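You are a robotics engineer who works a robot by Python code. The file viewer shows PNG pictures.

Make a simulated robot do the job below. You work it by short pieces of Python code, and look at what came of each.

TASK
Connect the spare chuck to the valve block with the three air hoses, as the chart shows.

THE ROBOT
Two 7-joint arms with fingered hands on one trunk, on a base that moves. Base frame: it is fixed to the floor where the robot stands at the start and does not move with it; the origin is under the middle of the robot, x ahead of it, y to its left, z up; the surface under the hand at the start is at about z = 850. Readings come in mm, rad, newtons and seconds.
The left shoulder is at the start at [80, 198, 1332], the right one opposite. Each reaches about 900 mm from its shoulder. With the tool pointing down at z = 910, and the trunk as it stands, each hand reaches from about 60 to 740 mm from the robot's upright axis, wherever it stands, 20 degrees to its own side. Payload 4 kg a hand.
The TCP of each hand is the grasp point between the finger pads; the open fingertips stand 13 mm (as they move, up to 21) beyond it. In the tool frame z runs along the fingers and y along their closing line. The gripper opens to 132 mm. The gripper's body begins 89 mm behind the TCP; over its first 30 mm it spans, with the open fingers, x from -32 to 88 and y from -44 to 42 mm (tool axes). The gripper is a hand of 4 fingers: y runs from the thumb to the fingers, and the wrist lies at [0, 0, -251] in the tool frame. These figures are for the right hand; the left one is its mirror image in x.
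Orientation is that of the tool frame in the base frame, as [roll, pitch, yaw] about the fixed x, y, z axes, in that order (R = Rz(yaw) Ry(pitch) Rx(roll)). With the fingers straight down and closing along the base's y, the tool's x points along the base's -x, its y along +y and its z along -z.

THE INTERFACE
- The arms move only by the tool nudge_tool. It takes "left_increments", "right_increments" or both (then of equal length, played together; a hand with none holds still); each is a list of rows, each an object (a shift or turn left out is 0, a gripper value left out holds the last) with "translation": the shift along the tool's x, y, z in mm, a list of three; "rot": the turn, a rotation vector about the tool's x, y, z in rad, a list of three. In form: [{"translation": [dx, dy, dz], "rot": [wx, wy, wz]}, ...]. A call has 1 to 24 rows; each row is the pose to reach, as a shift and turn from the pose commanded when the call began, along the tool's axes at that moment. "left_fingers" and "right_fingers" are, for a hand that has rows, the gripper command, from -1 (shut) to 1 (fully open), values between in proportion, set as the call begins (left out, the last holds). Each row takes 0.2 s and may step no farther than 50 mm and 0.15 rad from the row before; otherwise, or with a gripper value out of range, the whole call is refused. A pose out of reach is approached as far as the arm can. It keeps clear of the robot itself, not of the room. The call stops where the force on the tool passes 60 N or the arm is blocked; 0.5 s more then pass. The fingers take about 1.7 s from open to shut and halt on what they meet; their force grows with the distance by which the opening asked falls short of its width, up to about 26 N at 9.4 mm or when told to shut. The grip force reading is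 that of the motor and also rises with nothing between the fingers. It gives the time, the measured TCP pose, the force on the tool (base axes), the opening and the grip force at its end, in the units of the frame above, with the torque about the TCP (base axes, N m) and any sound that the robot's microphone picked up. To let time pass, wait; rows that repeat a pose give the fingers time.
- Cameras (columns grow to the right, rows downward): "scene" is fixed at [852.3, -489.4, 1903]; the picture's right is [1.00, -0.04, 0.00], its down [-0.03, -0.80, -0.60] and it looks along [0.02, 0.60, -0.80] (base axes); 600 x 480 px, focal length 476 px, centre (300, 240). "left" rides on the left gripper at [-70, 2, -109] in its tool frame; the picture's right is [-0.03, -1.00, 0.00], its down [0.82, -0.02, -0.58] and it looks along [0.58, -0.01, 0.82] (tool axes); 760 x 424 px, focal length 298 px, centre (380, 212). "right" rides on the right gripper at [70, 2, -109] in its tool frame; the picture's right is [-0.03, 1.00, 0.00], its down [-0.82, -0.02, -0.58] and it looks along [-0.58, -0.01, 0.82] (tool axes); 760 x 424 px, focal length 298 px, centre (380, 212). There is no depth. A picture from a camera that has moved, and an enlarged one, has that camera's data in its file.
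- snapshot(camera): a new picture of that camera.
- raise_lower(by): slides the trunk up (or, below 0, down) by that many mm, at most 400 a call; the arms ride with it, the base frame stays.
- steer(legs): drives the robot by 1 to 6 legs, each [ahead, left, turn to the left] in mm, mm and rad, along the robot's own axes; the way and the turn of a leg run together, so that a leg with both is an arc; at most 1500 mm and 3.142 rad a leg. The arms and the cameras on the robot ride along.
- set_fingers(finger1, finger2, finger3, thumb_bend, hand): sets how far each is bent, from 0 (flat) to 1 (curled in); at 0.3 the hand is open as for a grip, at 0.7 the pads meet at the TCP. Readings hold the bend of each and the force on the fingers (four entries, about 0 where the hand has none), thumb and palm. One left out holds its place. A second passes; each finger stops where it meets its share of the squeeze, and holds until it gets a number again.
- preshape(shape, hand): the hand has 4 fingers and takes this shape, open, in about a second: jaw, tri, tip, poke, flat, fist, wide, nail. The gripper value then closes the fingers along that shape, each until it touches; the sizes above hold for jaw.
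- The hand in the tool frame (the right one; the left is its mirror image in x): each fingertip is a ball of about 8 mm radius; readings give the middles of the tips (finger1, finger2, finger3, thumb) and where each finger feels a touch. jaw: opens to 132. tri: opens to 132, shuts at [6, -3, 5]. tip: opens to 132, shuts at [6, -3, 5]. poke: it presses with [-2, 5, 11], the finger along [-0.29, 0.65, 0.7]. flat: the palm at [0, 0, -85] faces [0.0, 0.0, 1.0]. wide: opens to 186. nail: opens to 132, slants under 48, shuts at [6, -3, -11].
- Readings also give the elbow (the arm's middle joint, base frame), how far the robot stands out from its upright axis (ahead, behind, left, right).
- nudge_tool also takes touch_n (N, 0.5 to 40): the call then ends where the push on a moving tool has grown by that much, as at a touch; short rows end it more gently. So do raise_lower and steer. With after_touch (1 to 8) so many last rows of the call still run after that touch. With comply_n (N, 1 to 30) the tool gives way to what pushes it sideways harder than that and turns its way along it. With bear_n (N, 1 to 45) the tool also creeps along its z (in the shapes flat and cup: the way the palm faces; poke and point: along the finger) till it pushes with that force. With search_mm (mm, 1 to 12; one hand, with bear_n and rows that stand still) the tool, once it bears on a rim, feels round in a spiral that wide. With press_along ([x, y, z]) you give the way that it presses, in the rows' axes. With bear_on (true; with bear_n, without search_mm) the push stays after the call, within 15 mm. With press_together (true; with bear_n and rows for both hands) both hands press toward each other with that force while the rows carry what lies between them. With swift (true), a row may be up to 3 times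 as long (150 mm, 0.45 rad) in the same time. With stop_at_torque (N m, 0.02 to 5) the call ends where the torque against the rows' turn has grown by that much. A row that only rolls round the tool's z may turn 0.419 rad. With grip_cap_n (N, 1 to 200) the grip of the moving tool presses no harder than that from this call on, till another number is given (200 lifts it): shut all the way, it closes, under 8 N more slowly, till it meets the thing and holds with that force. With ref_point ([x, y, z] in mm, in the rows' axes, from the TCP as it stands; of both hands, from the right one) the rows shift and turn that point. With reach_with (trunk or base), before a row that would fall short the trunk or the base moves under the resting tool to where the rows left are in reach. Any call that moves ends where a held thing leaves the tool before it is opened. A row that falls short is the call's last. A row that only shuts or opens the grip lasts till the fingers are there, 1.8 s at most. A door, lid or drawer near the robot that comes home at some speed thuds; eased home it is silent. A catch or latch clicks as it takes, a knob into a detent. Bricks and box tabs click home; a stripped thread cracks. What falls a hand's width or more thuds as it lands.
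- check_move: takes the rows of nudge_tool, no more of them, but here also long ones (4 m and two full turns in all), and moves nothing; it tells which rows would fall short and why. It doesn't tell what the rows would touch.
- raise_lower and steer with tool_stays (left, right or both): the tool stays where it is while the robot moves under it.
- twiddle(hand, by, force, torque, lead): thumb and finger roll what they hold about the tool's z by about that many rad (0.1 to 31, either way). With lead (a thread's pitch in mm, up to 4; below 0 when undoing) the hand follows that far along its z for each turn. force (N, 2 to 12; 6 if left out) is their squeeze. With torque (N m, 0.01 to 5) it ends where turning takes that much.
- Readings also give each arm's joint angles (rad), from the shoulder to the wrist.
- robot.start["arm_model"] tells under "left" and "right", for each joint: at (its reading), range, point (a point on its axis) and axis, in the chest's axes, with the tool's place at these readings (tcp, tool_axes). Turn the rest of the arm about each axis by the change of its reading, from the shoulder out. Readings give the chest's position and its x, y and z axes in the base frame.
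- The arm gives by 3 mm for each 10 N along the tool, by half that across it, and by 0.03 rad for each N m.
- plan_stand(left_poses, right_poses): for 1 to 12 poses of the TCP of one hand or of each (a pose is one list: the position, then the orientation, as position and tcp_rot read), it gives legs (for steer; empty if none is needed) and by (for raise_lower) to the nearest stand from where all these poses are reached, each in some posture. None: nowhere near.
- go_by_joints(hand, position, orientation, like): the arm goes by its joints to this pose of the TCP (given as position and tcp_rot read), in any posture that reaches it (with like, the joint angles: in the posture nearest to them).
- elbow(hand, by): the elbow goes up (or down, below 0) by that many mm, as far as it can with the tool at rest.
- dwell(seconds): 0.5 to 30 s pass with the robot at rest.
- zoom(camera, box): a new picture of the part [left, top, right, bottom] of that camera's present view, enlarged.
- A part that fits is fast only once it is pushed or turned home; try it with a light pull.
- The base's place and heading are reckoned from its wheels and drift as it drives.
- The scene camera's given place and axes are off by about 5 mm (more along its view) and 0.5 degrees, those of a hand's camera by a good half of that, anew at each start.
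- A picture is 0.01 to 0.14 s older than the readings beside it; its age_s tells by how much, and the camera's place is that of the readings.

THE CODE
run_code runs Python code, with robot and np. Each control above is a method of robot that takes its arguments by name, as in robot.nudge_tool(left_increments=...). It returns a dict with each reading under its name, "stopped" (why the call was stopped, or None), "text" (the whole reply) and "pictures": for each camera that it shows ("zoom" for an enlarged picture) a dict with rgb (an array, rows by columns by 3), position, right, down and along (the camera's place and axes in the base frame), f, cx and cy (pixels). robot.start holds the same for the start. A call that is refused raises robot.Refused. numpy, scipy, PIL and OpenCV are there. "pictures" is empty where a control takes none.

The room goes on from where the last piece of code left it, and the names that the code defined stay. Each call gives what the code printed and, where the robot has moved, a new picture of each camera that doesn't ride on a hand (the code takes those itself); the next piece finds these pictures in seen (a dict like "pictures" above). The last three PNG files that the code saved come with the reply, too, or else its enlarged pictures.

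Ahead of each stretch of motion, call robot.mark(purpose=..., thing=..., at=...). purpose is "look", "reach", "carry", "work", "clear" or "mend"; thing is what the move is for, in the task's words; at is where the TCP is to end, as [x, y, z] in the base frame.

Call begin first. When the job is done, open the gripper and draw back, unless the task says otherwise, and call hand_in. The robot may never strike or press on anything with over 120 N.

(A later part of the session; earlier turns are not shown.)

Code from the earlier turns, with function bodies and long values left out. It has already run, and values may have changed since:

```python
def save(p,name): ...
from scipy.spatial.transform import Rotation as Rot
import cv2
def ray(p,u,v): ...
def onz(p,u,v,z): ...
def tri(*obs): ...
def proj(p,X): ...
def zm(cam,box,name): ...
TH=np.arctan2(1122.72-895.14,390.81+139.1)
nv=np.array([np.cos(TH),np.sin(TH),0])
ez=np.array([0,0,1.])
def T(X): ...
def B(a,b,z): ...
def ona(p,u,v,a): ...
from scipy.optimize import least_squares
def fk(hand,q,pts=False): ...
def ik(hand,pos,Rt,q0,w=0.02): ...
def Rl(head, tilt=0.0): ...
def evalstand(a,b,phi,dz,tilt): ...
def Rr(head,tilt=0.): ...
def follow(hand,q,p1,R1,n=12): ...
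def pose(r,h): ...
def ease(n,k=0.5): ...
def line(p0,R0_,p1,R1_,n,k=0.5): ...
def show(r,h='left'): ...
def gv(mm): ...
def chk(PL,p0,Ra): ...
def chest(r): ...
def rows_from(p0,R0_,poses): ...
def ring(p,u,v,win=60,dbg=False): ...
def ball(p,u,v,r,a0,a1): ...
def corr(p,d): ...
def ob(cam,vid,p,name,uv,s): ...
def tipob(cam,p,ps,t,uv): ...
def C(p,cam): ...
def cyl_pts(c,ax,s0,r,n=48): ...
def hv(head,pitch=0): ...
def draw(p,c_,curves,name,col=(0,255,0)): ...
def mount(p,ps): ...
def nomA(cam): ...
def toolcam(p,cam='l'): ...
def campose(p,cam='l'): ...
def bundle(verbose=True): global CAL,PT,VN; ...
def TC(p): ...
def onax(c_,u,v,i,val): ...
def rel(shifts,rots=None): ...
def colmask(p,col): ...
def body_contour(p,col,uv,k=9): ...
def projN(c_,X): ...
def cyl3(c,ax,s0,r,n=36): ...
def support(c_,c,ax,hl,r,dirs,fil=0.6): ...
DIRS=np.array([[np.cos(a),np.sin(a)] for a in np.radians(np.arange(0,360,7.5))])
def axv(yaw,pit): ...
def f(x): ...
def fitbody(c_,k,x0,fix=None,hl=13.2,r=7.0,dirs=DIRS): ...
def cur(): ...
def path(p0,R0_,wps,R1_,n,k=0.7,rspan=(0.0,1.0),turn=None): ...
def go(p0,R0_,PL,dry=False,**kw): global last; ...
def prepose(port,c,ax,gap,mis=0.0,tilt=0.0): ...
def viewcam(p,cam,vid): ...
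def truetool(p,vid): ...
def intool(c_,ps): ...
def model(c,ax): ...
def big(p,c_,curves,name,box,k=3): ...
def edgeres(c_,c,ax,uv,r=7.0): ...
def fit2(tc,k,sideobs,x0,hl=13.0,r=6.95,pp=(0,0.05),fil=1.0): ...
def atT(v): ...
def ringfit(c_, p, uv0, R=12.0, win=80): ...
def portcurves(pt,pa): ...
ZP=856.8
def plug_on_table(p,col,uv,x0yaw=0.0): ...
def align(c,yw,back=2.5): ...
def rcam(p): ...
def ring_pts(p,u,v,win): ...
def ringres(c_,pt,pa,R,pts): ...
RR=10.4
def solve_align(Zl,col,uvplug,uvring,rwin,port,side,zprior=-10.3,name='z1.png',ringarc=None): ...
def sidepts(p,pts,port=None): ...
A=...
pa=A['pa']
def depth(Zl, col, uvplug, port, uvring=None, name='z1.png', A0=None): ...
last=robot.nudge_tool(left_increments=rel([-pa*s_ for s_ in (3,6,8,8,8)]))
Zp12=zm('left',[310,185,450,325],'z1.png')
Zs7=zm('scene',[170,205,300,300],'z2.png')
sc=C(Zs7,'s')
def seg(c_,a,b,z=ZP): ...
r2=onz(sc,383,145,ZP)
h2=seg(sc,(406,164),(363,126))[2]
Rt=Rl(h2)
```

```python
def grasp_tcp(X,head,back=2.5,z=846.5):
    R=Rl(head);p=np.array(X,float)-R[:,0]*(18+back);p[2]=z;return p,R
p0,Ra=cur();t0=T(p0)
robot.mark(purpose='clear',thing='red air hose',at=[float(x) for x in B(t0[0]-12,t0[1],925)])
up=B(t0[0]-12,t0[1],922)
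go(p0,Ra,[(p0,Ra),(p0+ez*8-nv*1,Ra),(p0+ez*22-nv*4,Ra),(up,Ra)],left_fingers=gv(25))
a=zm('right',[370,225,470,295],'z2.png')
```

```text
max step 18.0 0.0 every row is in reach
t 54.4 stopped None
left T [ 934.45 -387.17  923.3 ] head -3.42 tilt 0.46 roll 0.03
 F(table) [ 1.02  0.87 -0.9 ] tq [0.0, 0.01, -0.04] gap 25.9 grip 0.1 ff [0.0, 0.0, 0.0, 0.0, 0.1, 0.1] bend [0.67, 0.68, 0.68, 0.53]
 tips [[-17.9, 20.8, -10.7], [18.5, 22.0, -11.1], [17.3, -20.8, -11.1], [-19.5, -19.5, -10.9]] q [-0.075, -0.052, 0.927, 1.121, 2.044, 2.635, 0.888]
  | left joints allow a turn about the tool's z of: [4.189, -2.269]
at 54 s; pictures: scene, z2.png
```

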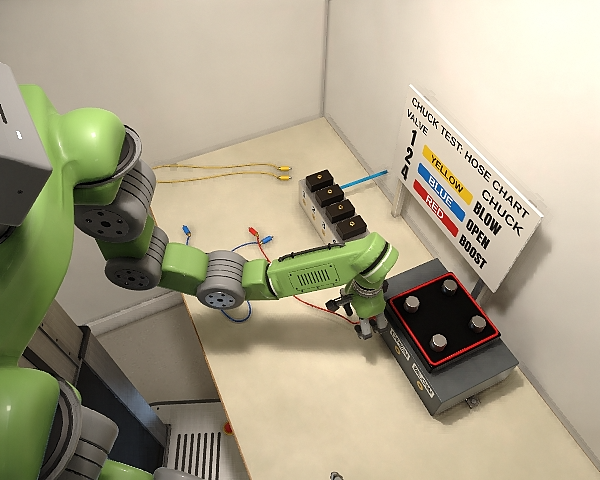

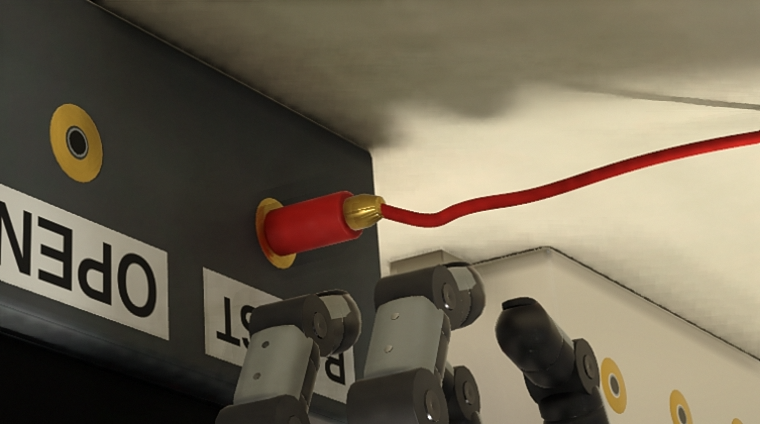

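```python
p0,Ra=cur();t0=T(p0)
pg,Rg=grasp_tcp(r2,h2);p1=pg+Rg[:,0]*18;p1[2]=885
PL=path(p0,Ra,[B(885,-300,940),B(840,-100,925),p1],Rg,18,k=0.8,rspan=(0.05,0.98))
robot.mark(purpose='reach',thing='red air hose, second plug',at=[float(x) for x in pg])
go(p0,Ra,PL)
L7=robot.snapshot(camera='left')['pictures']['left']; save(L7,'l.png')
Zp=zm('left',[270,60,490,240],'z1.png')
```

```text
max step 32.4 0.131 every row is in reach
t 58.6 stopped None
left T [822.35  -0.99 885.1 ] head 108.14 tilt -0.06 roll -0.38
 F(table) [-0.38 -0.38  0.1 ] tq [0.03, -0.03, 0.05] gap 25.9 grip 0.1 ff [0.1, 0.0, 0.0, 0.0, 0.0, 0.1] bend [0.67, 0.68, 0.68, 0.53]
 tips [[-17.9, 20.8, -10.7], [18.5, 22.0, -11.1], [17.3, -20.8, -11.1], [-19.5, -19.5, -10.9]] q [0.99, -0.302, 0.716, 1.632, 1.892, 2.812, 1.614]
  | left joints allow a turn about the tool's z of: [5.061, -1.396]
at 59 s; pictures: scene, l.png, z1.png
```

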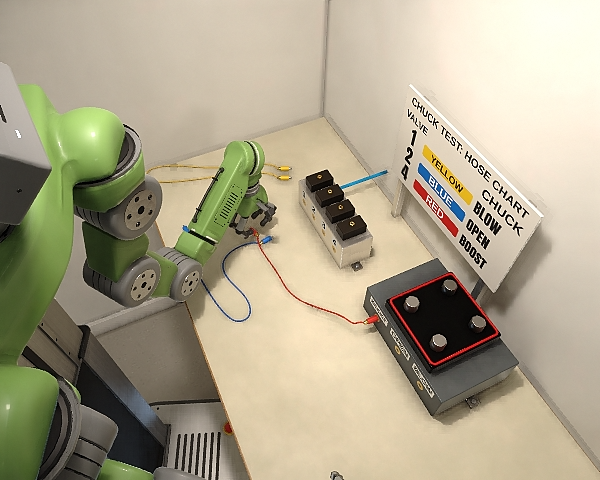

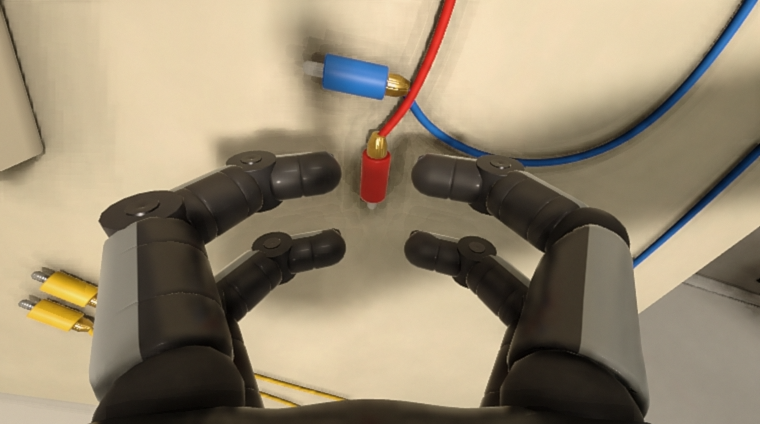

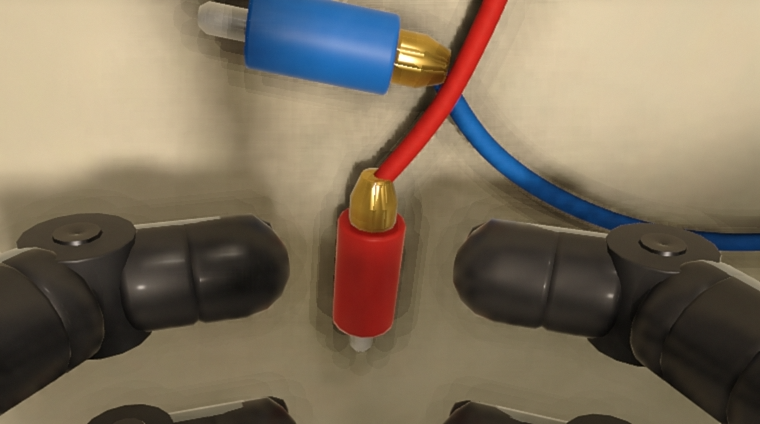

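```python
c,yw=plug_on_table(Zp,'red',(368,270));tc=TC(Zp)
for n,uv,dz in [('b front near',(247,66),0),('b rear near',(388,94),0),('b cone',(448,66),0),('h',(462,112),3),('h',(500,160),5),('h',(560,203),5),('h',(620,228),5),('h',(740,242),5),('red',(420,135),-2),('red',(455,85),-3),('red',(490,10),-2)]:
    print(n,onax(tc,*uv,2,c[2]+dz)-c)
```

```text
plug in tool [ 2.9   1.32 28.54] yaw 3.45 hl,r [13.    7.07] res 1.31 z 885.6 885.1
b front near [-42.09  22.92  -0.  ]
b rear near [-37.86  -3.21  -0.  ]
b cone [-43.16 -14.08  -0.  ]
h [-34.11 -17.83   3.  ]
h [-24.1  -26.84   5.  ]
h [-15.13 -40.85   5.  ]
h [ -9.75 -54.98   5.  ]
h [ -7.18 -82.29   5.  ]
red [-30.96  -9.57  -2.  ]
red [-40.57 -15.34  -3.  ]
red [-53.  -20.4  -2. ]
at 59 s; pictures: none, as the robot has not moved
```

```python
t=align(c,yw,2.0);Rz=Rot.from_rotvec([0,0,yw]).as_matrix();ex,ey=Rz[:,0],Rz[:,1];dz=c[2]+ZP-849
land=t+ex*17-ey*2.5
S=[land*.5+[0,0,dz*.35],land+[0,0,dz*.75],land+[0,0,dz]-ex*1,land+[0,0,dz]-ex*5,land+[0,0,dz]-ex*9,land+[0,0,dz]-ex*13,t-ey*1.5+[0,0,dz]]
last=robot.nudge_tool(left_increments=rel(S,[[0,0,yw*a] for a in (.5,1,1,1,1,1,1)]));show(last)
L7=robot.snapshot(camera='left')['pictures']['left']; save(L7,'l.png')
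Zp=zm('left',[270,90,490,290],'z1.png')
```

```text
t 60.4 stopped None
left T [826.27 -15.41 849.6 ] head 104.99 tilt -0.06 roll -0.55
 F(table) [-0.16  1.16  2.  ] tq [-0.09, -0.02, -0.05] gap 25.8 grip 0.0 ff [0.0, 0.0, 0.0, 0.0, 0.0, 0.1] bend [0.67, 0.68, 0.68, 0.53]
 tips [[-17.9, 20.8, -10.7], [18.5, 22.0, -11.1], [17.3, -20.8, -11.1], [-18.2, -20.0, -11.5]] q [0.949, -0.258, 0.536, 1.688, 2.08, 2.595, 1.789]
  | left joints allow a turn about the tool's z of: [5.236, -1.396]
at 61 s; pictures: scene, l.png, z1.png
```

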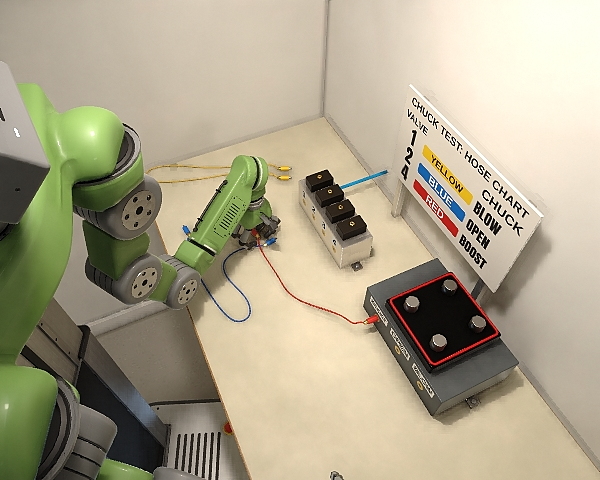

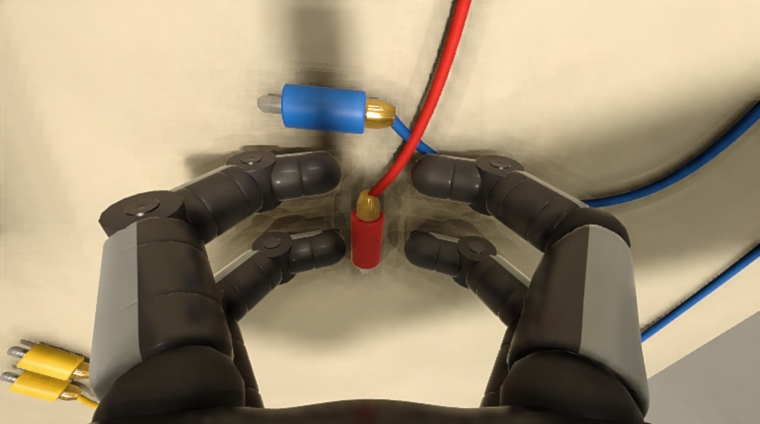

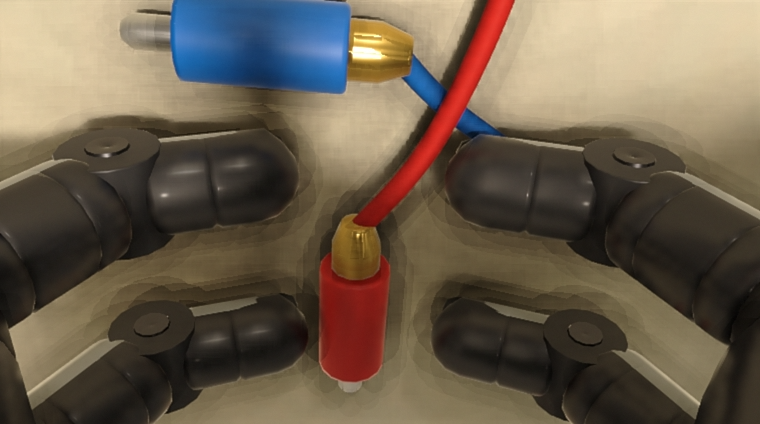

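```python
c,yw=plug_on_table(Zp,'red',(354,320));tc=TC(Zp)
for uv in [(400,188),(425,158),(450,118)]: print('hose',onax(tc,*uv,2,c[2]-1))
ywc=yw-np.radians(3.5)
t=align(c,ywc,2.5);print(t,np.degrees(ywc))
last=robot.nudge_tool(left_increments=rel([t*.6+[0,0,1],t+[0,0,2.5]],[[0,0,ywc*.6],[0,0,ywc]]));show(last)
last=robot.nudge_tool(left_increments=rel([[0,0,0]]*3),left_fingers=-1,grip_cap_n=5,bear_n=3);show(last)
Zp=zm('left',[270,90,490,290],'z1.png')
c,yw=plug_on_table(Zp,'red',(368,320))
```

```text
plug in tool [14.95  3.81 -7.56] yaw 1.43 hl,r [13.3   6.95] res 1.64 z 848.9 849.6
hose [-15.77  -4.47  -8.56]
hose [-21.77  -8.52  -8.56]
hose [-29.21 -12.17  -8.56]
[-5.53  4.56  0.  ] -2.0737413041366475
t 61.4 stopped None
left T [830.66 -19.14 848.1 ] head 106.42 tilt 0.06 roll -0.55
 F(table) [-2.94  3.55  9.  ] tq [-0.27, 0.02, -0.13] gap 26.3 grip 0.0 ff [0.0, 0.1, 0.0, 0.0, 0.1, 0.0] bend [0.67, 0.68, 0.68, 0.51]
 tips [[-17.9, 20.8, -10.7], [18.5, 22.0, -11.1], [17.3, -20.8, -11.1], [-18.4, -21.1, -11.2]] q [0.927, -0.243, 0.52, 1.686, 2.082, 2.592, 1.84]
  | left joints allow a turn about the tool's z of: [5.236, -1.222]
t 63.9 stopped None
left T [830.83 -19.   846.2 ] head 106.53 tilt 0.11 roll -0.44
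 F(table) [-1.12 -0.06  3.3 ] tq [-0.1, -0.02, -0.01] gap 7.0 grip 5.2 ff [0.0, 5.7, 5.2, 0.0, 0.0, 0.0] bend [0.78, 0.72, 0.73, 0.55]
 tips [[-18.0, 0.7, -12.4], [18.0, 13.7, -10.6], [18.7, -10.7, -10.6], [-18.2, -13.7, -12.5]] q [0.927, -0.246, 0.518, 1.691, 2.086, 2.588, 1.845]
  | left_mean force: [-0.73, -0.89, 2.03]
  | left_touch: [-, [18.0, 8.0, -10.1], [19.4, -5.8, -9.9], -]
  | right_mean force: [0.06, -0.02, 0.0]
  | left joints allow a turn about the tool's z of: [5.236, -1.222]
plug in tool [17.51  1.21 -9.32] yaw -1.97 hl,r [12.95  7.06] res 1.68 z 848.8 846.2
at 64 s; pictures: scene, z1.png
```

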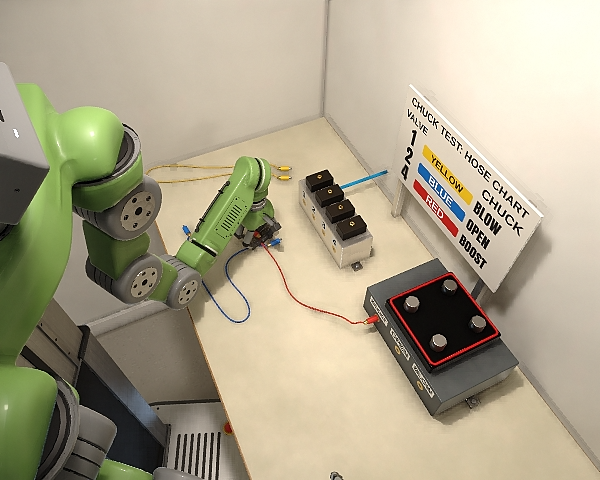

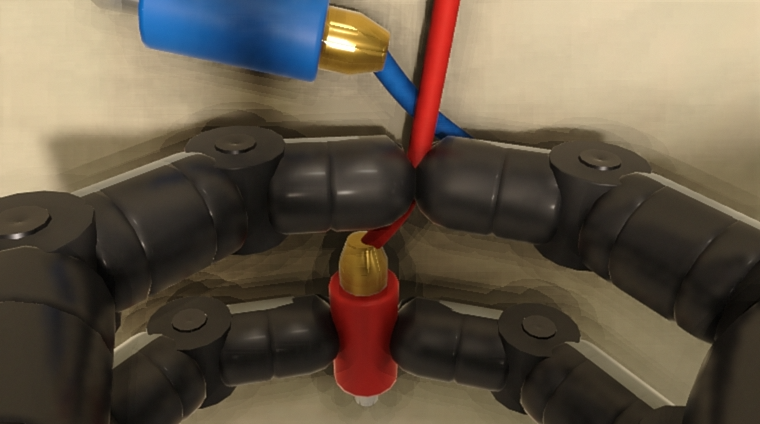

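```python
c_in=np.array([17.2,1.2,-10.3]);ax_in=axv(np.radians(-2),0)
p1,R1_=prepose('v4',c_in,ax_in,12,mis=0.8,tilt=1.5);print(T(p1))
p0,Ra=cur();t0=T(p0)
PL=[(p0+ez*8,Ra),(p0+ez*16,Ra),(p0+ez*28,Ra)]+path(p0+ez*28,Ra,[B(842,-40,905),B(872,-105,915),B(905,-158,893),p1],R1_,17,k=0.6,rspan=(0.0,0.93))
print([T(p).round() for p,_ in PL])
robot.mark(purpose='carry',thing='red air hose to valve port 4',at=[float(x) for x in p1])
go(p0,Ra,PL,grip_cap_n=12)
L7=robot.snapshot(camera='left')['pictures']['left']; save(L7,'l.png')
Zp11=zm('left',[310,185,450,325],'z1.png');Zr11=zm('right',[430,265,520,315],'z2.png')
```

```text
[ 931.62 -167.69  883.02]
[array([831., -19., 855.]), array([831., -19., 863.]), array([831., -19., 875.]), array([832., -21., 881.]), array([834., -25., 888.]), array([837., -30., 897.]), array([841., -39., 904.]), array([847., -50., 908.]), array([853., -63., 911.]), array([859., -77., 913.]), array([865., -92., 915.]), array([ 872., -106.,  915.]), array([ 879., -120.,  913.]), array([ 886., -133.,  908.]), array([ 893., -144.,  902.]), array([ 900., -154.,  896.]), array([ 909., -160.,  891.]), array([ 918., -164.,  888.]), array([ 926., -167.,  885.]), array([ 932., -168.,  883.])]
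max step 16.0 0.134 every row is in reach
t 70.8 stopped None
left T [ 934.01 -167.47  882.9 ] head -1.3 tilt 1.49 roll 0.26
 F(table) [-0.39  0.6   0.7 ] tq [-0.01, 0.04, -0.01] gap 2.7 grip 11.8 ff [0.1, 13.0, 12.5, 0.1, 0.0, 0.0] bend [0.78, 0.72, 0.73, 0.57]
 tips [[-17.9, -0.2, -11.1], [17.0, 13.7, -10.2], [18.4, -12.0, -10.4], [-19.5, -12.0, -10.7]] q [0.454, -0.258, 0.902, 1.304, 2.175, 2.485, 0.52]
  | left_touch: [-, [17.7, 8.1, -9.9], [19.0, -6.3, -8.8], -]
  | left joints allow a turn about the tool's z of: [3.84, -2.793]
at 71 s; pictures: scene, l.png, z1.png, z2.png
```

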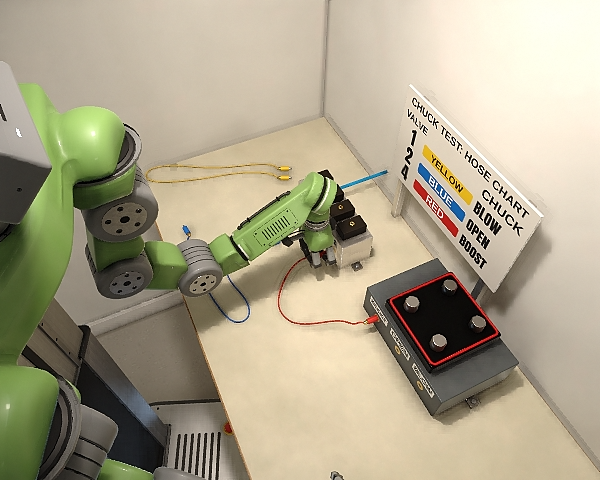

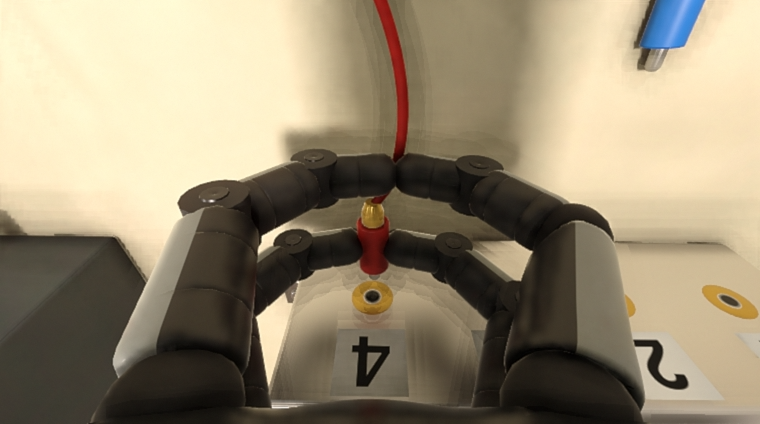

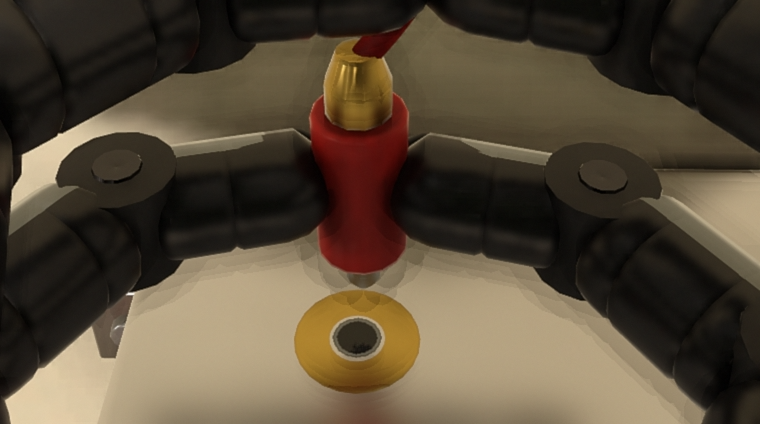

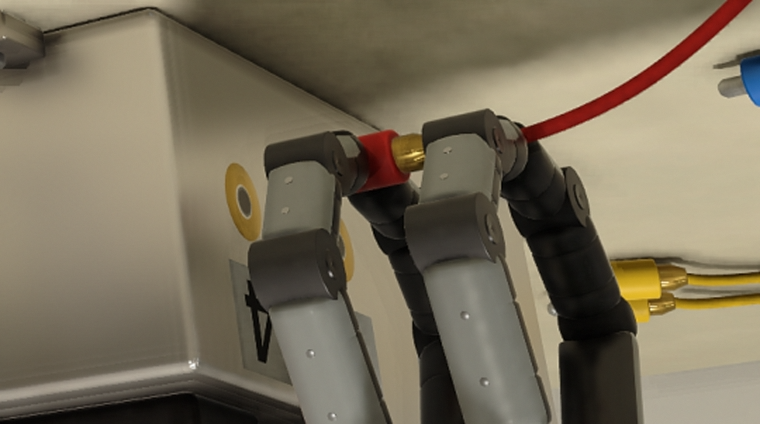

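```python
def regr(p,port,uv):
    c_=rcam(p);d=np.array(uv)-proj(c_,PT[port]);print('side view shift',d);c_['cx']+=d[0];c_['cy']+=d[1];return c_
def edge_at(p,col,u,v0,v1):
    # subpixel edge of the colour along column u between rows v0 (inside) and v1 (outside)
    im=cv2.GaussianBlur(np.asarray(p['rgb']).astype(np.float32),(3,3),0);R_,G_,B_=im[...,0],im[...,1],im[...,2]
    g={'red':R_-G_,'blue':B_-R_,'yellow':(R_+G_)/2-B_}[col]
    vs=np.arange(v0,v1,np.sign(v1-v0));pr=g[vs,u];gr=-np.gradient(pr);i=np.argmax(gr);lo,hi=max(i-2,0),min(i+3,len(vs));w=np.maximum(gr[lo:hi],0)
    return (u+.5,float((vs[lo:hi]*w).sum()/w.sum())+.5)
uv=ring(Zr11,243,201,50,True);rc=regr(Zr11,'v4',(243,201.5))
pts=[edge_at(Zr11,'red',u,145,120) for u in (368,378,388)]+[edge_at(Zr11,'red',u,178,200) for u in (366,380,394)];print(pts)
A=solve_align(Zp11,'red',(360,200),(357,341),55,'v4',[(rc,q) for q in pts])
big(Zr11,intool(rc,A['ps']),model(A['c'],A['ax'])+[cyl3(A['pt'],A['pa'],0,RR)],'z2.png',[200,90,480,270],3)
```

```text
242.7 202.4 29.5 79.9
side view shift [ 1.36 -2.54]
[(368.5, 134.47613458528951), (378.5, 132.30409683426444), (388.5, 130.21002210759028), (366.5, 190.5462700661001), (380.5, 187.64326040931545), (394.5, 184.57086197778952)]
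plug [18.94  0.94 -7.04] yaw,pitch [-2.01  0.33] tool corr [-0.95  0.09 -0.53] side res [-0.11 -0.13 -0.17 -0.2  -0.18 -0.21]
gap 8.13 off [ 0.11  0.98 -3.56] port axis yaw,pitch [-0.98  1.44]
at 71 s; pictures: z1.png, z2.png
```

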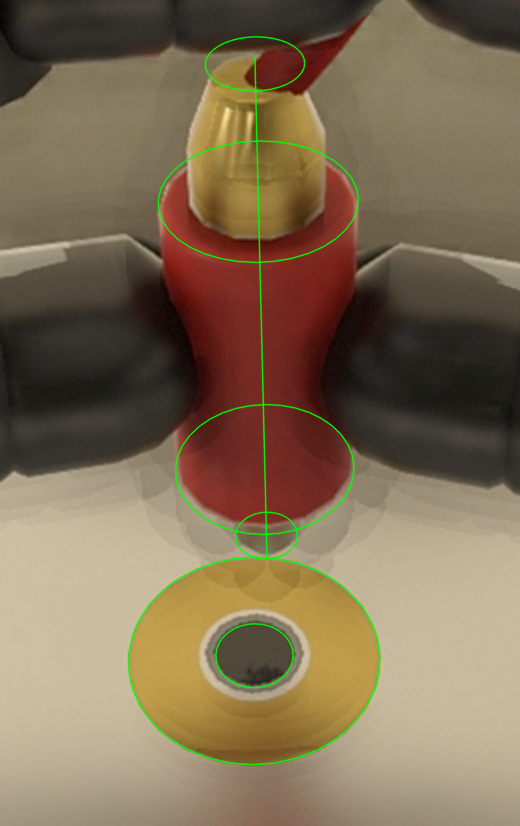

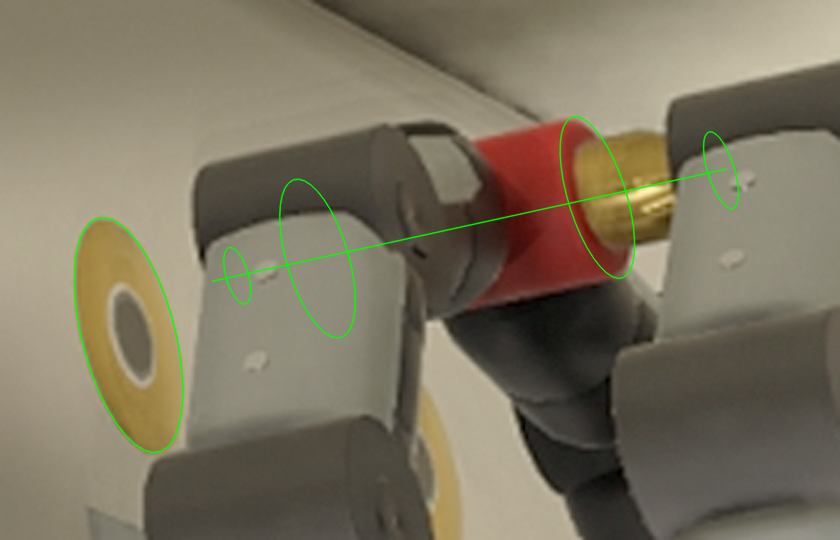

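```python
def enter(A,thing):
    global last
    pa=A['pa'];off=A['off'];g=A['gap']
    robot.mark(purpose='work',thing=thing,at=atT(off+pa*(g+11)))
    S=[off*.7+pa*(g-2.5)*.5,off+pa*(g-2.5)]+[off+pa*(g+s_) for s_ in (-1,.5,2,3.5,5,6.5,8,9,10,11)]
    last=robot.nudge_tool(left_increments=rel(S),touch_n=6);show(last)
enter(A,'red air hose into valve port 4')
Zp12=zm('left',[310,185,450,325],'z3.png');Zr13=zm('right',[430,265,520,315],'z2.png')
depth(Zp12,'red',(360,200),'v4')
```

```text
t 73.4 stopped stopped in row 11 (left hand): the force on the tool changed by as much as was asked; the commanded pose now lies on the row's line, as far along as the tool got
left T [ 945.73 -168.58  886.2 ] head -0.95 tilt 1.55 roll 0.21
 F(table) [-1.63  1.03  0.2 ] tq [0.02, -0.04, 0.01] gap 2.4 grip 12.4 ff [0.0, 13.1, 13.6, 0.0, 0.0, 0.0] bend [0.78, 0.72, 0.73, 0.57]
 tips [[-17.9, -0.2, -11.1], [18.2, 12.0, -10.0], [18.4, -12.0, -10.4], [-19.5, -12.0, -10.7]] q [0.449, -0.209, 0.89, 1.271, 2.176, 2.484, 0.529]
  | left_touch: [-, [17.8, 6.3, -9.1], [19.4, -5.8, -8.4], -]
  | left joints allow a turn about the tool's z of: [3.84, -2.793]
  | stopped in row 11 (left hand): the force on the tool changed by as much as was asked; the commanded pose now lies on the row's line, as far along as the tool got
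plug [18.95  0.82 -7.04] yaw -3.2 body-to-face gap 6.2 dy -0.25
at 73 s; pictures: scene, z3.png, z2.png, z1.png
```

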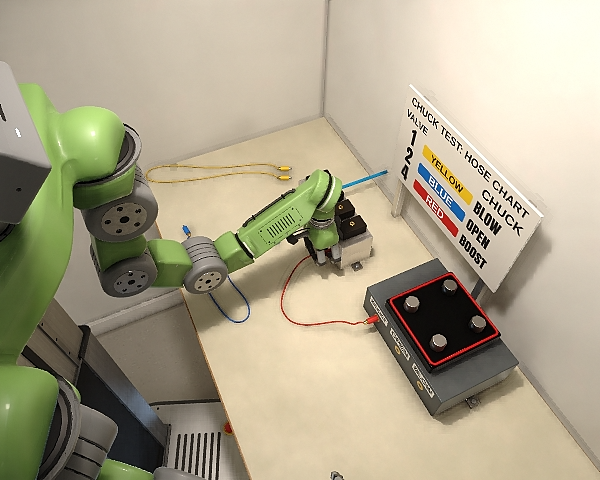

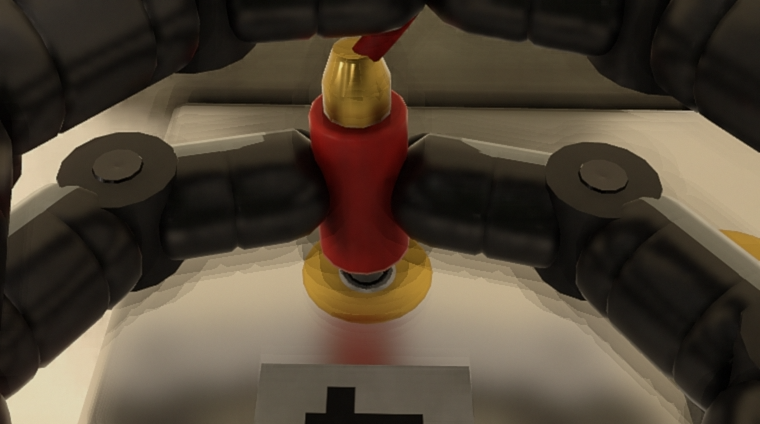

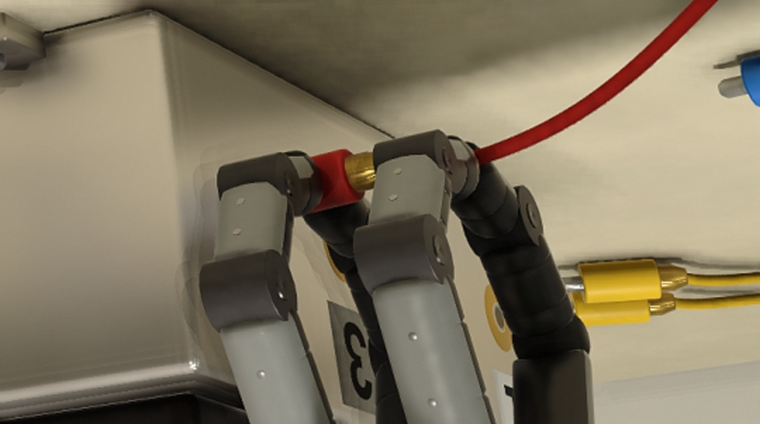

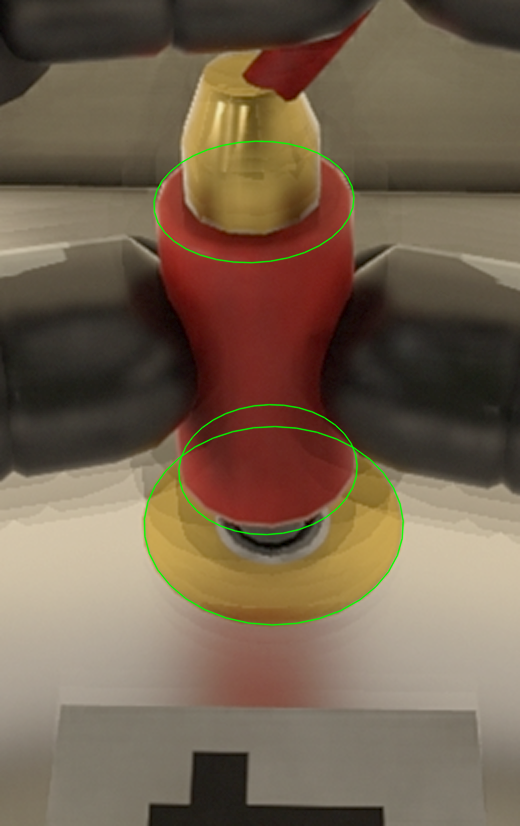

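```python
pa=A['pa']
last=robot.nudge_tool(left_increments=rel([pa*s_+[0,-0.4,0] for s_ in np.arange(1,11.6,1.05)]),touch_n=20,grip_cap_n=18);show(last)
Zp12=zm('left',[310,185,450,325],'z3.png');Zr13=zm('right',[430,265,520,315],'z2.png')
depth(Zp12,'red',(360,200),'v4')
```

```text
t 76.0 stopped None
left T [ 952.97 -169.19  886.9 ] head -0.95 tilt 1.55 roll 0.21
 F(table) [-13.86   1.93   0.  ] tq [0.02, -0.14, 0.03] gap 1.6 grip 18.0 ff [0.0, 18.0, 19.3, 0.0, 0.0, 0.1] bend [0.78, 0.72, 0.73, 0.57]
 tips [[-17.9, -0.2, -11.1], [18.2, 12.0, -10.0], [18.4, -12.0, -10.4], [-19.3, -13.1, -10.2]] q [0.449, -0.168, 0.867, 1.241, 2.185, 2.473, 0.541]
  | left_touch: [-, [18.1, 7.5, -9.3], [19.0, -6.2, -9.0], -]
  | left joints allow a turn about the tool's z of: [3.84, -2.793]
  | heard: snap
plug [18.48  1.   -7.04] yaw -3.2 body-to-face gap -0.5 dy -0.25
at 76 s; pictures: scene, z3.png, z2.png, z1.png
```

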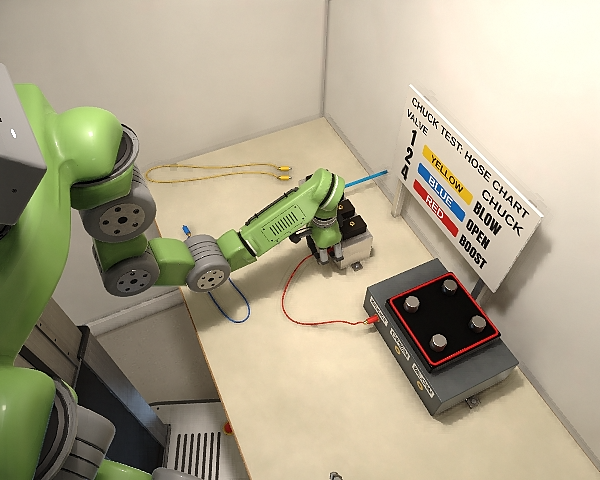

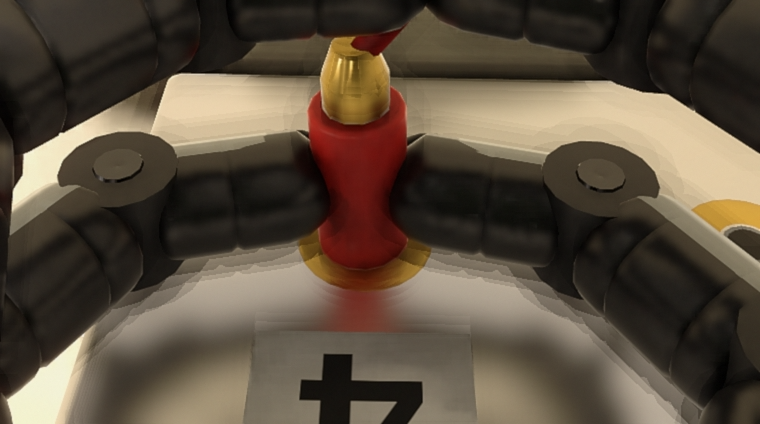

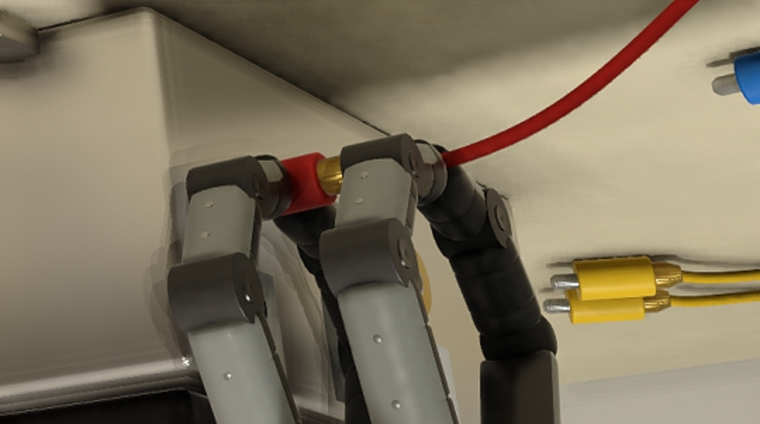

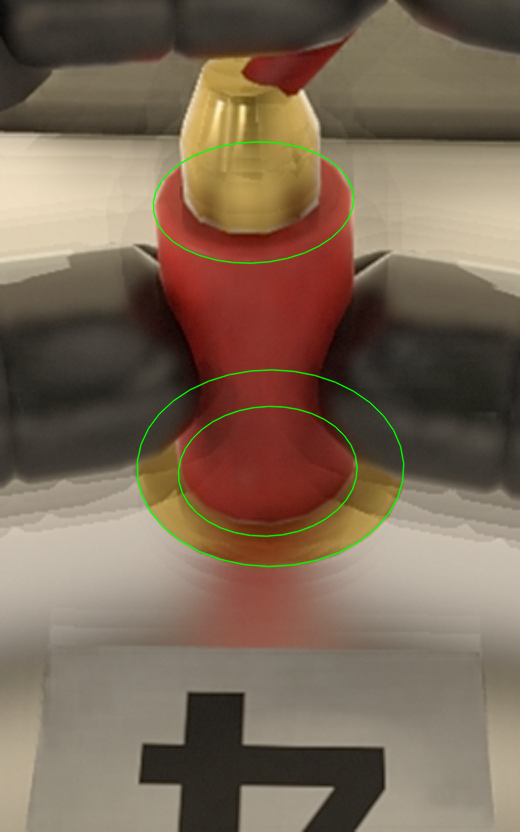

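```python
def pull(A,thing,d=8):
    global last
    pa=A['pa'];robot.mark(purpose='work',thing=thing+' (light pull)',at=atT(-pa*2))
    last=robot.nudge_tool(left_increments=rel([-pa*s_ for s_ in (d*.45,d*.85,d,d)]));show(last)
pull(A,'red air hose in valve port 4')
Zp12=zm('left',[310,185,450,325],'z1.png');depth(Zp12,'red',(360,200),'v4')
lc=C(L7,'l');A_,B_,h=seg(lc,(680,0),(651,69));print(T(A_),T(B_),h)
bB=B_-hv(h)*23.5;print(T(bB))
```

```text
t 76.8 stopped None
left T [ 952.4  -168.51  887.2 ] head -1.13 tilt 1.55 roll 0.15
 F(table) [-0.6  -0.39 -0.2 ] tq [-0.02, 0.02, 0.0] gap 1.3 grip 18.0 ff [0.0, 18.8, 17.8, 0.0, 0.0, 0.0] bend [0.78, 0.72, 0.73, 0.57]
 tips [[-17.9, -0.2, -11.1], [18.2, 12.0, -10.0], [18.1, -10.1, -10.1], [-19.3, -13.1, -10.2]] q [0.452, -0.185, 0.88, 1.253, 2.178, 2.48, 0.529]
  | left_touch: [-, [17.5, 8.6, -9.1], [19.2, -6.2, -9.4], -]
  | left joints allow a turn about the tool's z of: [3.84, -2.793]
plug [18.85  1.04 -7.04] yaw -2.9 body-to-face gap -0.8 dy -0.25
[864.11 -57.06 856.8 ] [887.14 -54.98 856.8 ] 5.1598592042925615
[863.74 -57.1  856.8 ]
at 77 s; pictures: scene, z1.png
```

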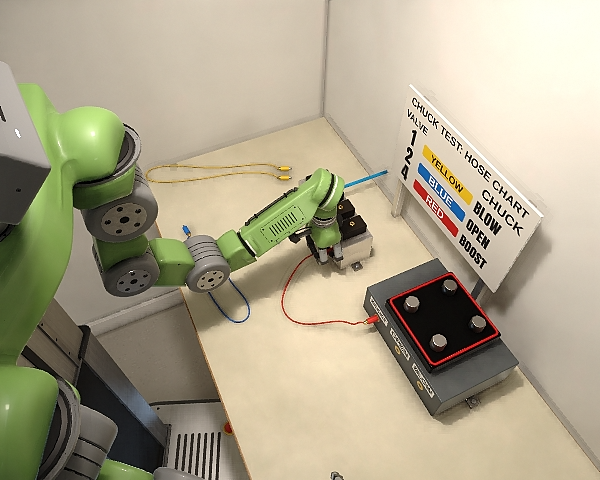

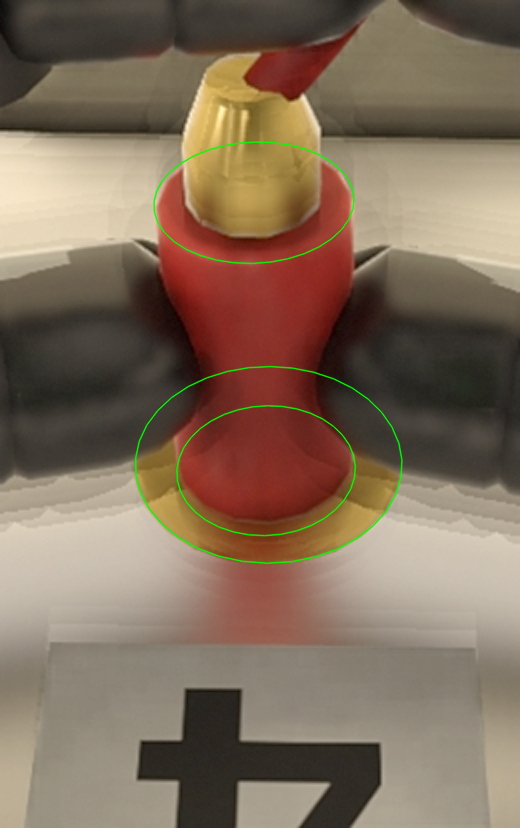

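```python
last=robot.nudge_tool(left_increments=rel([-pa*s_ for s_ in (1.5,3,3,3)]));show(last)
Zp12=zm('left',[310,185,450,325],'z1.png');depth(Zp12,'red',(360,200),'v4')
```

```text
t 77.9 stopped None
left T [ 950.96 -167.78  886.5 ] head -1.07 tilt 1.43 roll 0.09
 F(table) [ 9.96 -1.89 -0.5 ] tq [0.0, 0.1, -0.03] gap 1.3 grip 18.5 ff [0.0, 18.5, 17.5, 0.1, 0.1, 0.0] bend [0.78, 0.72, 0.73, 0.57]
 tips [[-17.9, -0.2, -11.1], [18.2, 12.0, -10.0], [18.1, -10.1, -10.1], [-19.3, -13.1, -10.2]] q [0.45, -0.195, 0.89, 1.258, 2.171, 2.489, 0.522]
  | left_mean force: [9.07, 3.17, -1.1]
  | left_touch: [-, [17.9, 7.7, -9.5], [18.8, -5.6, -8.8], -]
  | right_mean force: [-0.21, -0.19, 0.1]
  | left joints allow a turn about the tool's z of: [3.84, -2.793]
plug [19.22  1.13 -7.04] yaw -1.6 body-to-face gap -0.6 dy -0.25
at 78 s; pictures: scene, z1.png
```

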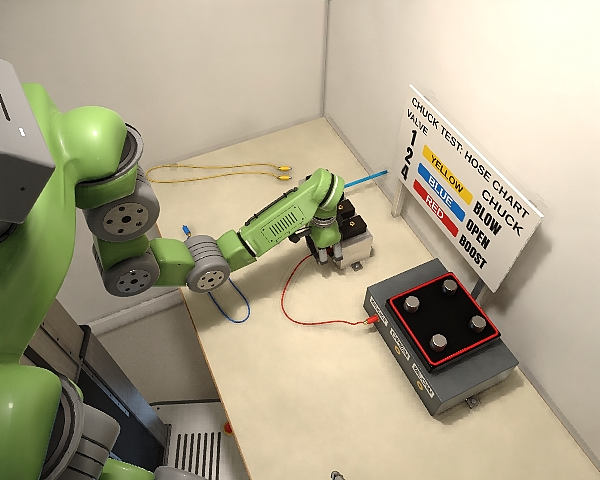

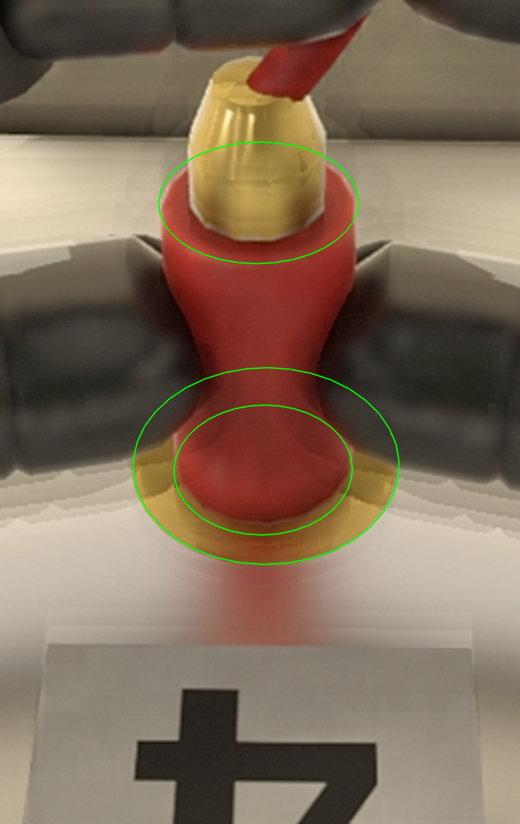

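```python
def leave(p0,Ra,relax=2.0):
    q=p0+nv*relax
    return [(q,Ra),(q,Ra),(q+ez*8-nv*1.5,Ra),(q+ez*21-nv*6,Ra)]
p0,Ra=cur();t0=T(p0)
pg,Rg=grasp_tcp(bB,5.0);p1=pg.copy();p1[2]=880
PL=leave(p0,Ra);PL+=path(PL[-1][0],Ra,[B(t0[0]-25,t0[1]+8,925),B(870,-90,912),p1],Rg,8,k=0.6)
print([T(p).round() for p,_ in PL])
robot.mark(purpose='clear',thing='red air hose',at=[float(x) for x in PL[3][0]])
go(p0,Ra,PL[:4],left_fingers=gv(25))
robot.mark(purpose='reach',thing='blue air hose',at=[float(x) for x in pg])
go(PL[3][0],Ra,PL[4:])
L7=robot.snapshot(camera='left')['pictures']['left']; save(L7,'l.png')
Zp=zm('left',[270,90,490,290],'z1.png')
```

```text
[array([ 953., -168.,  887.]), array([ 953., -168.,  887.]), array([ 952., -168.,  895.]), array([ 947., -168.,  908.]), array([ 939., -166.,  918.]), array([ 923., -158.,  925.]), array([ 905., -139.,  923.]), array([ 889., -117.,  919.]), array([874., -95., 914.]), array([859., -77., 903.]), array([849., -65., 890.]), array([843., -59., 880.])]
max step 13.8 0.0 every row is in reach
t 79.2 stopped None
left T [ 943.14 -169.54  906.8 ] head -1.13 tilt 1.6 roll 0.32
 F(table) [-0.93 -0.14 -0.3 ] tq [0.0, -0.02, -0.01] gap 25.9 grip 0.1 ff [0.0, 0.0, 0.0, 0.0, 0.0, 0.0] bend [0.68, 0.68, 0.68, 0.52]
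 tips [[-17.3, 20.2, -11.3], [18.1, 21.0, -11.5], [17.7, -21.0, -10.3], [-17.6, -19.5, -11.0]] q [0.449, -0.237, 0.974, 1.255, 2.108, 2.569, 0.461]
  | left joints allow a turn about the tool's z of: [3.665, -2.793]
max step 27.8 0.015 every row is in reach
t 81.2 stopped None
left T [838.27 -59.2  879.6 ] head 5.12 tilt 0.57 roll -0.15
 F(table) [ 0.6   0.39 -0.1 ] tq [0.02, 0.01, -0.02] gap 25.9 grip 0.1 ff [0.0, 0.1, 0.1, 0.0, 0.1, 0.1] bend [0.68, 0.68, 0.68, 0.52]
 tips [[-18.5, 20.3, -10.7], [18.1, 21.0, -11.5], [18.7, -20.0, -11.2], [-17.6, -19.5, -11.0]] q [0.812, -0.562, 1.047, 1.433, 2.192, 2.457, 0.295]
  | left joints allow a turn about the tool's z of: [1.222, -2.967]
at 81 s; pictures: scene, l.png, z1.png
```

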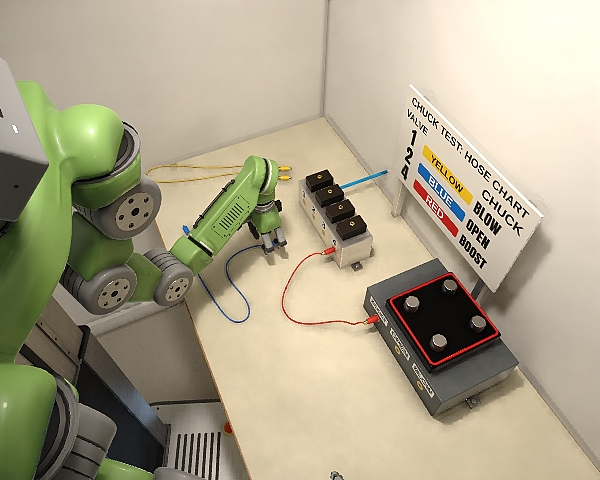

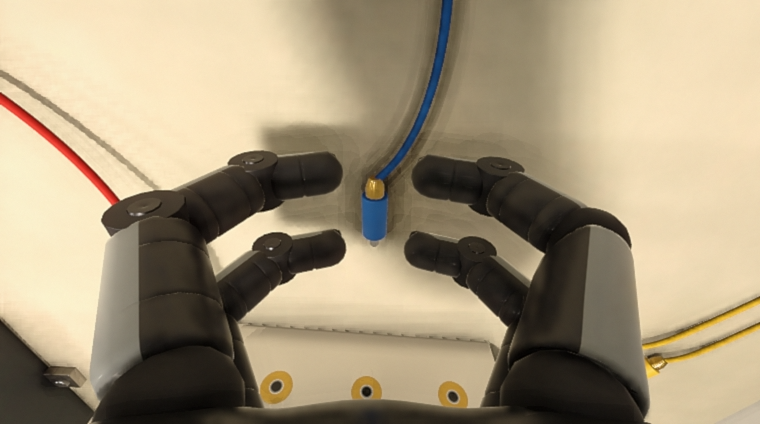

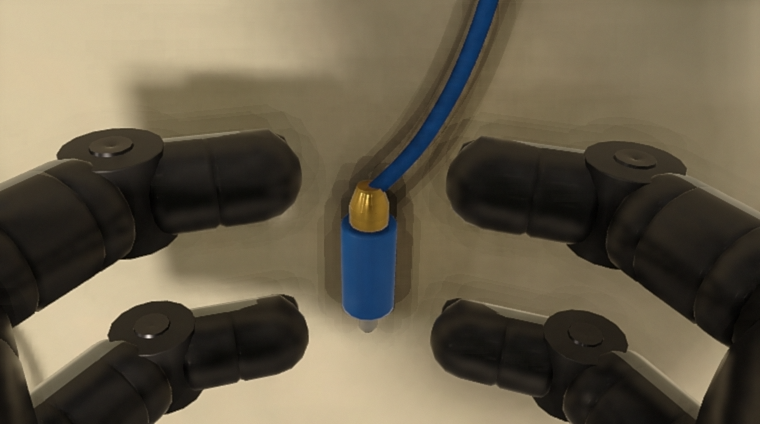

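```python
c,yw=plug_on_table(Zp,'blue',(368,270));tc=TC(Zp)
for uv in [(400,168),(425,135),(450,92)]: print('hose',onax(tc,*uv,2,c[2]+4)-c)
def descend_and_shut(c,yw,comp,opening,thing,back=3.0,col='blue',name='z1.png'):
    global last,Zp
    ywc=yw+np.radians(comp);t=align(c,ywc,back);dz=c[2]+ZP-846.5
    p,R=pose(last,'left');lev=R.T@Rot.from_matrix(Rl(np.degrees(np.arctan2(R[1,0],R[0,0])-TH))@R.T).as_rotvec()*0.7
    w=np.array([lev[0],lev[1],ywc])
    robot.mark(purpose='reach',thing=thing,at=atT(t+[0,0,dz]))
    kw={} if opening is None else dict(left_fingers=gv(opening))
    last=robot.nudge_tool(left_increments=rel([t*.6+[0,0,(dz-5)*.3],t+[0,0,(dz-5)*.72],t+[0,0,dz-5]],[w*.6,w,w]),**kw);show(last)
    last=robot.nudge_tool(left_increments=rel([[0,0,z] for z in (1.5,3,4,5,6,7,8,9)]),touch_n=3);show(last)
    a=zm('left',[270,90,490,290],'z2.png')
    last=robot.nudge_tool(left_increments=rel([[0,0,0]]*3),left_fingers=-1,grip_cap_n=5,bear_n=3);show(last)
    Zp=zm('left',[300,150,460,310],name)
    return plug_on_table(Zp,col,(368,280))
c,yw=descend_and_shut(c,yw,-3,34,'blue air hose')
```

```text
plug in tool [23.57  0.83 22.13] yaw -0.24 hl,r [13.05  6.61] res 1.6 z 878.3 879.6
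hose [-25.72  -6.89   4.  ]
hose [-34.24 -12.2    4.  ]
hose [-44.51 -16.97   4.  ]
t 82.3 stopped None
left T [844.07 -61.91 853.9 ] head 7.87 tilt -0.34 roll 0.03
 F(table) [ 0.41 -0.07  0.1 ] tq [-0.01, 0.03, -0.02] gap 33.1 grip 0.1 ff [0.0, 0.0, 0.1, 0.1, 0.0, 0.0] bend [0.64, 0.65, 0.64, 0.48]
 tips [[-18.5, 24.8, -10.6], [18.5, 24.8, -10.4], [17.9, -25.0, -10.5], [-18.1, -25.2, -10.0]] q [0.796, -0.499, 0.942, 1.421, 2.243, 2.381, 0.414]
  | left joints allow a turn about the tool's z of: [2.094, -2.793]
t 84.3 stopped stopped in row 8 (left hand): the force on the tool changed by as much as was asked; the commanded pose now lies on the row's line, as far along as the tool got
left T [844.28 -60.91 846.6 ] head 7.87 tilt -0.23 roll 0.03
 F(table) [0.17 0.91 1.8 ] tq [0.01, -0.02, -0.04] gap 33.7 grip 0.0 ff [0.0, 0.5, 0.6, 0.0, 0.0, 0.1] bend [0.64, 0.64, 0.64, 0.5]
 tips [[-18.5, 24.8, -10.6], [18.3, 25.9, -10.7], [17.9, -25.0, -10.5], [-18.3, -23.5, -9.6]] q [0.801, -0.49, 0.918, 1.424, 2.26, 2.354, 0.426]
  | left_touch: [-, [21.9, 19.5, -3.5], [20.8, -20.5, -2.8], -]
  | left joints allow a turn about the tool's z of: [2.793, -2.793]
  | stopped in row 8 (left hand): the force on the tool changed by as much as was asked; the commanded pose now lies on the row's line, as far along as the tool got
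t 86.3 stopped None
left T [843.68 -59.78 848.1 ] head 7.87 tilt -0.23 roll 0.03
 F(table) [0. 0. 7.] tq [-0.06, 0.1, -0.02] gap 4.2 grip 4.7 ff [2.0, 0.5, 0.2, 0.0, 2.7, 0.1] bend [0.76, 0.71, 0.71, 0.6]
 tips [[-18.4, 4.0, -10.4], [18.3, 14.8, -9.2], [18.0, -15.1, -11.7], [-18.9, -9.4, -9.8]] q [0.801, -0.49, 0.92, 1.422, 2.258, 2.358, 0.426]
  | left_mean force: [-0.69, 0.67, 4.12]
  | left_touch: [[-18.3, 4.1, -2.3], [15.6, 8.2, -9.7], -, [-15.7, -5.3, -1.6]]
  | right_mean force: [0.18, -0.02, 0.1]
  | left joints allow a turn about the tool's z of: [2.793, -2.793]
plug in tool [23.45 -0.81 -9.22] yaw -15.57 hl,r [13.2   6.67] res 2.27 z 847.1 848.1
at 86 s; pictures: scene, z2.png, z1.png
```

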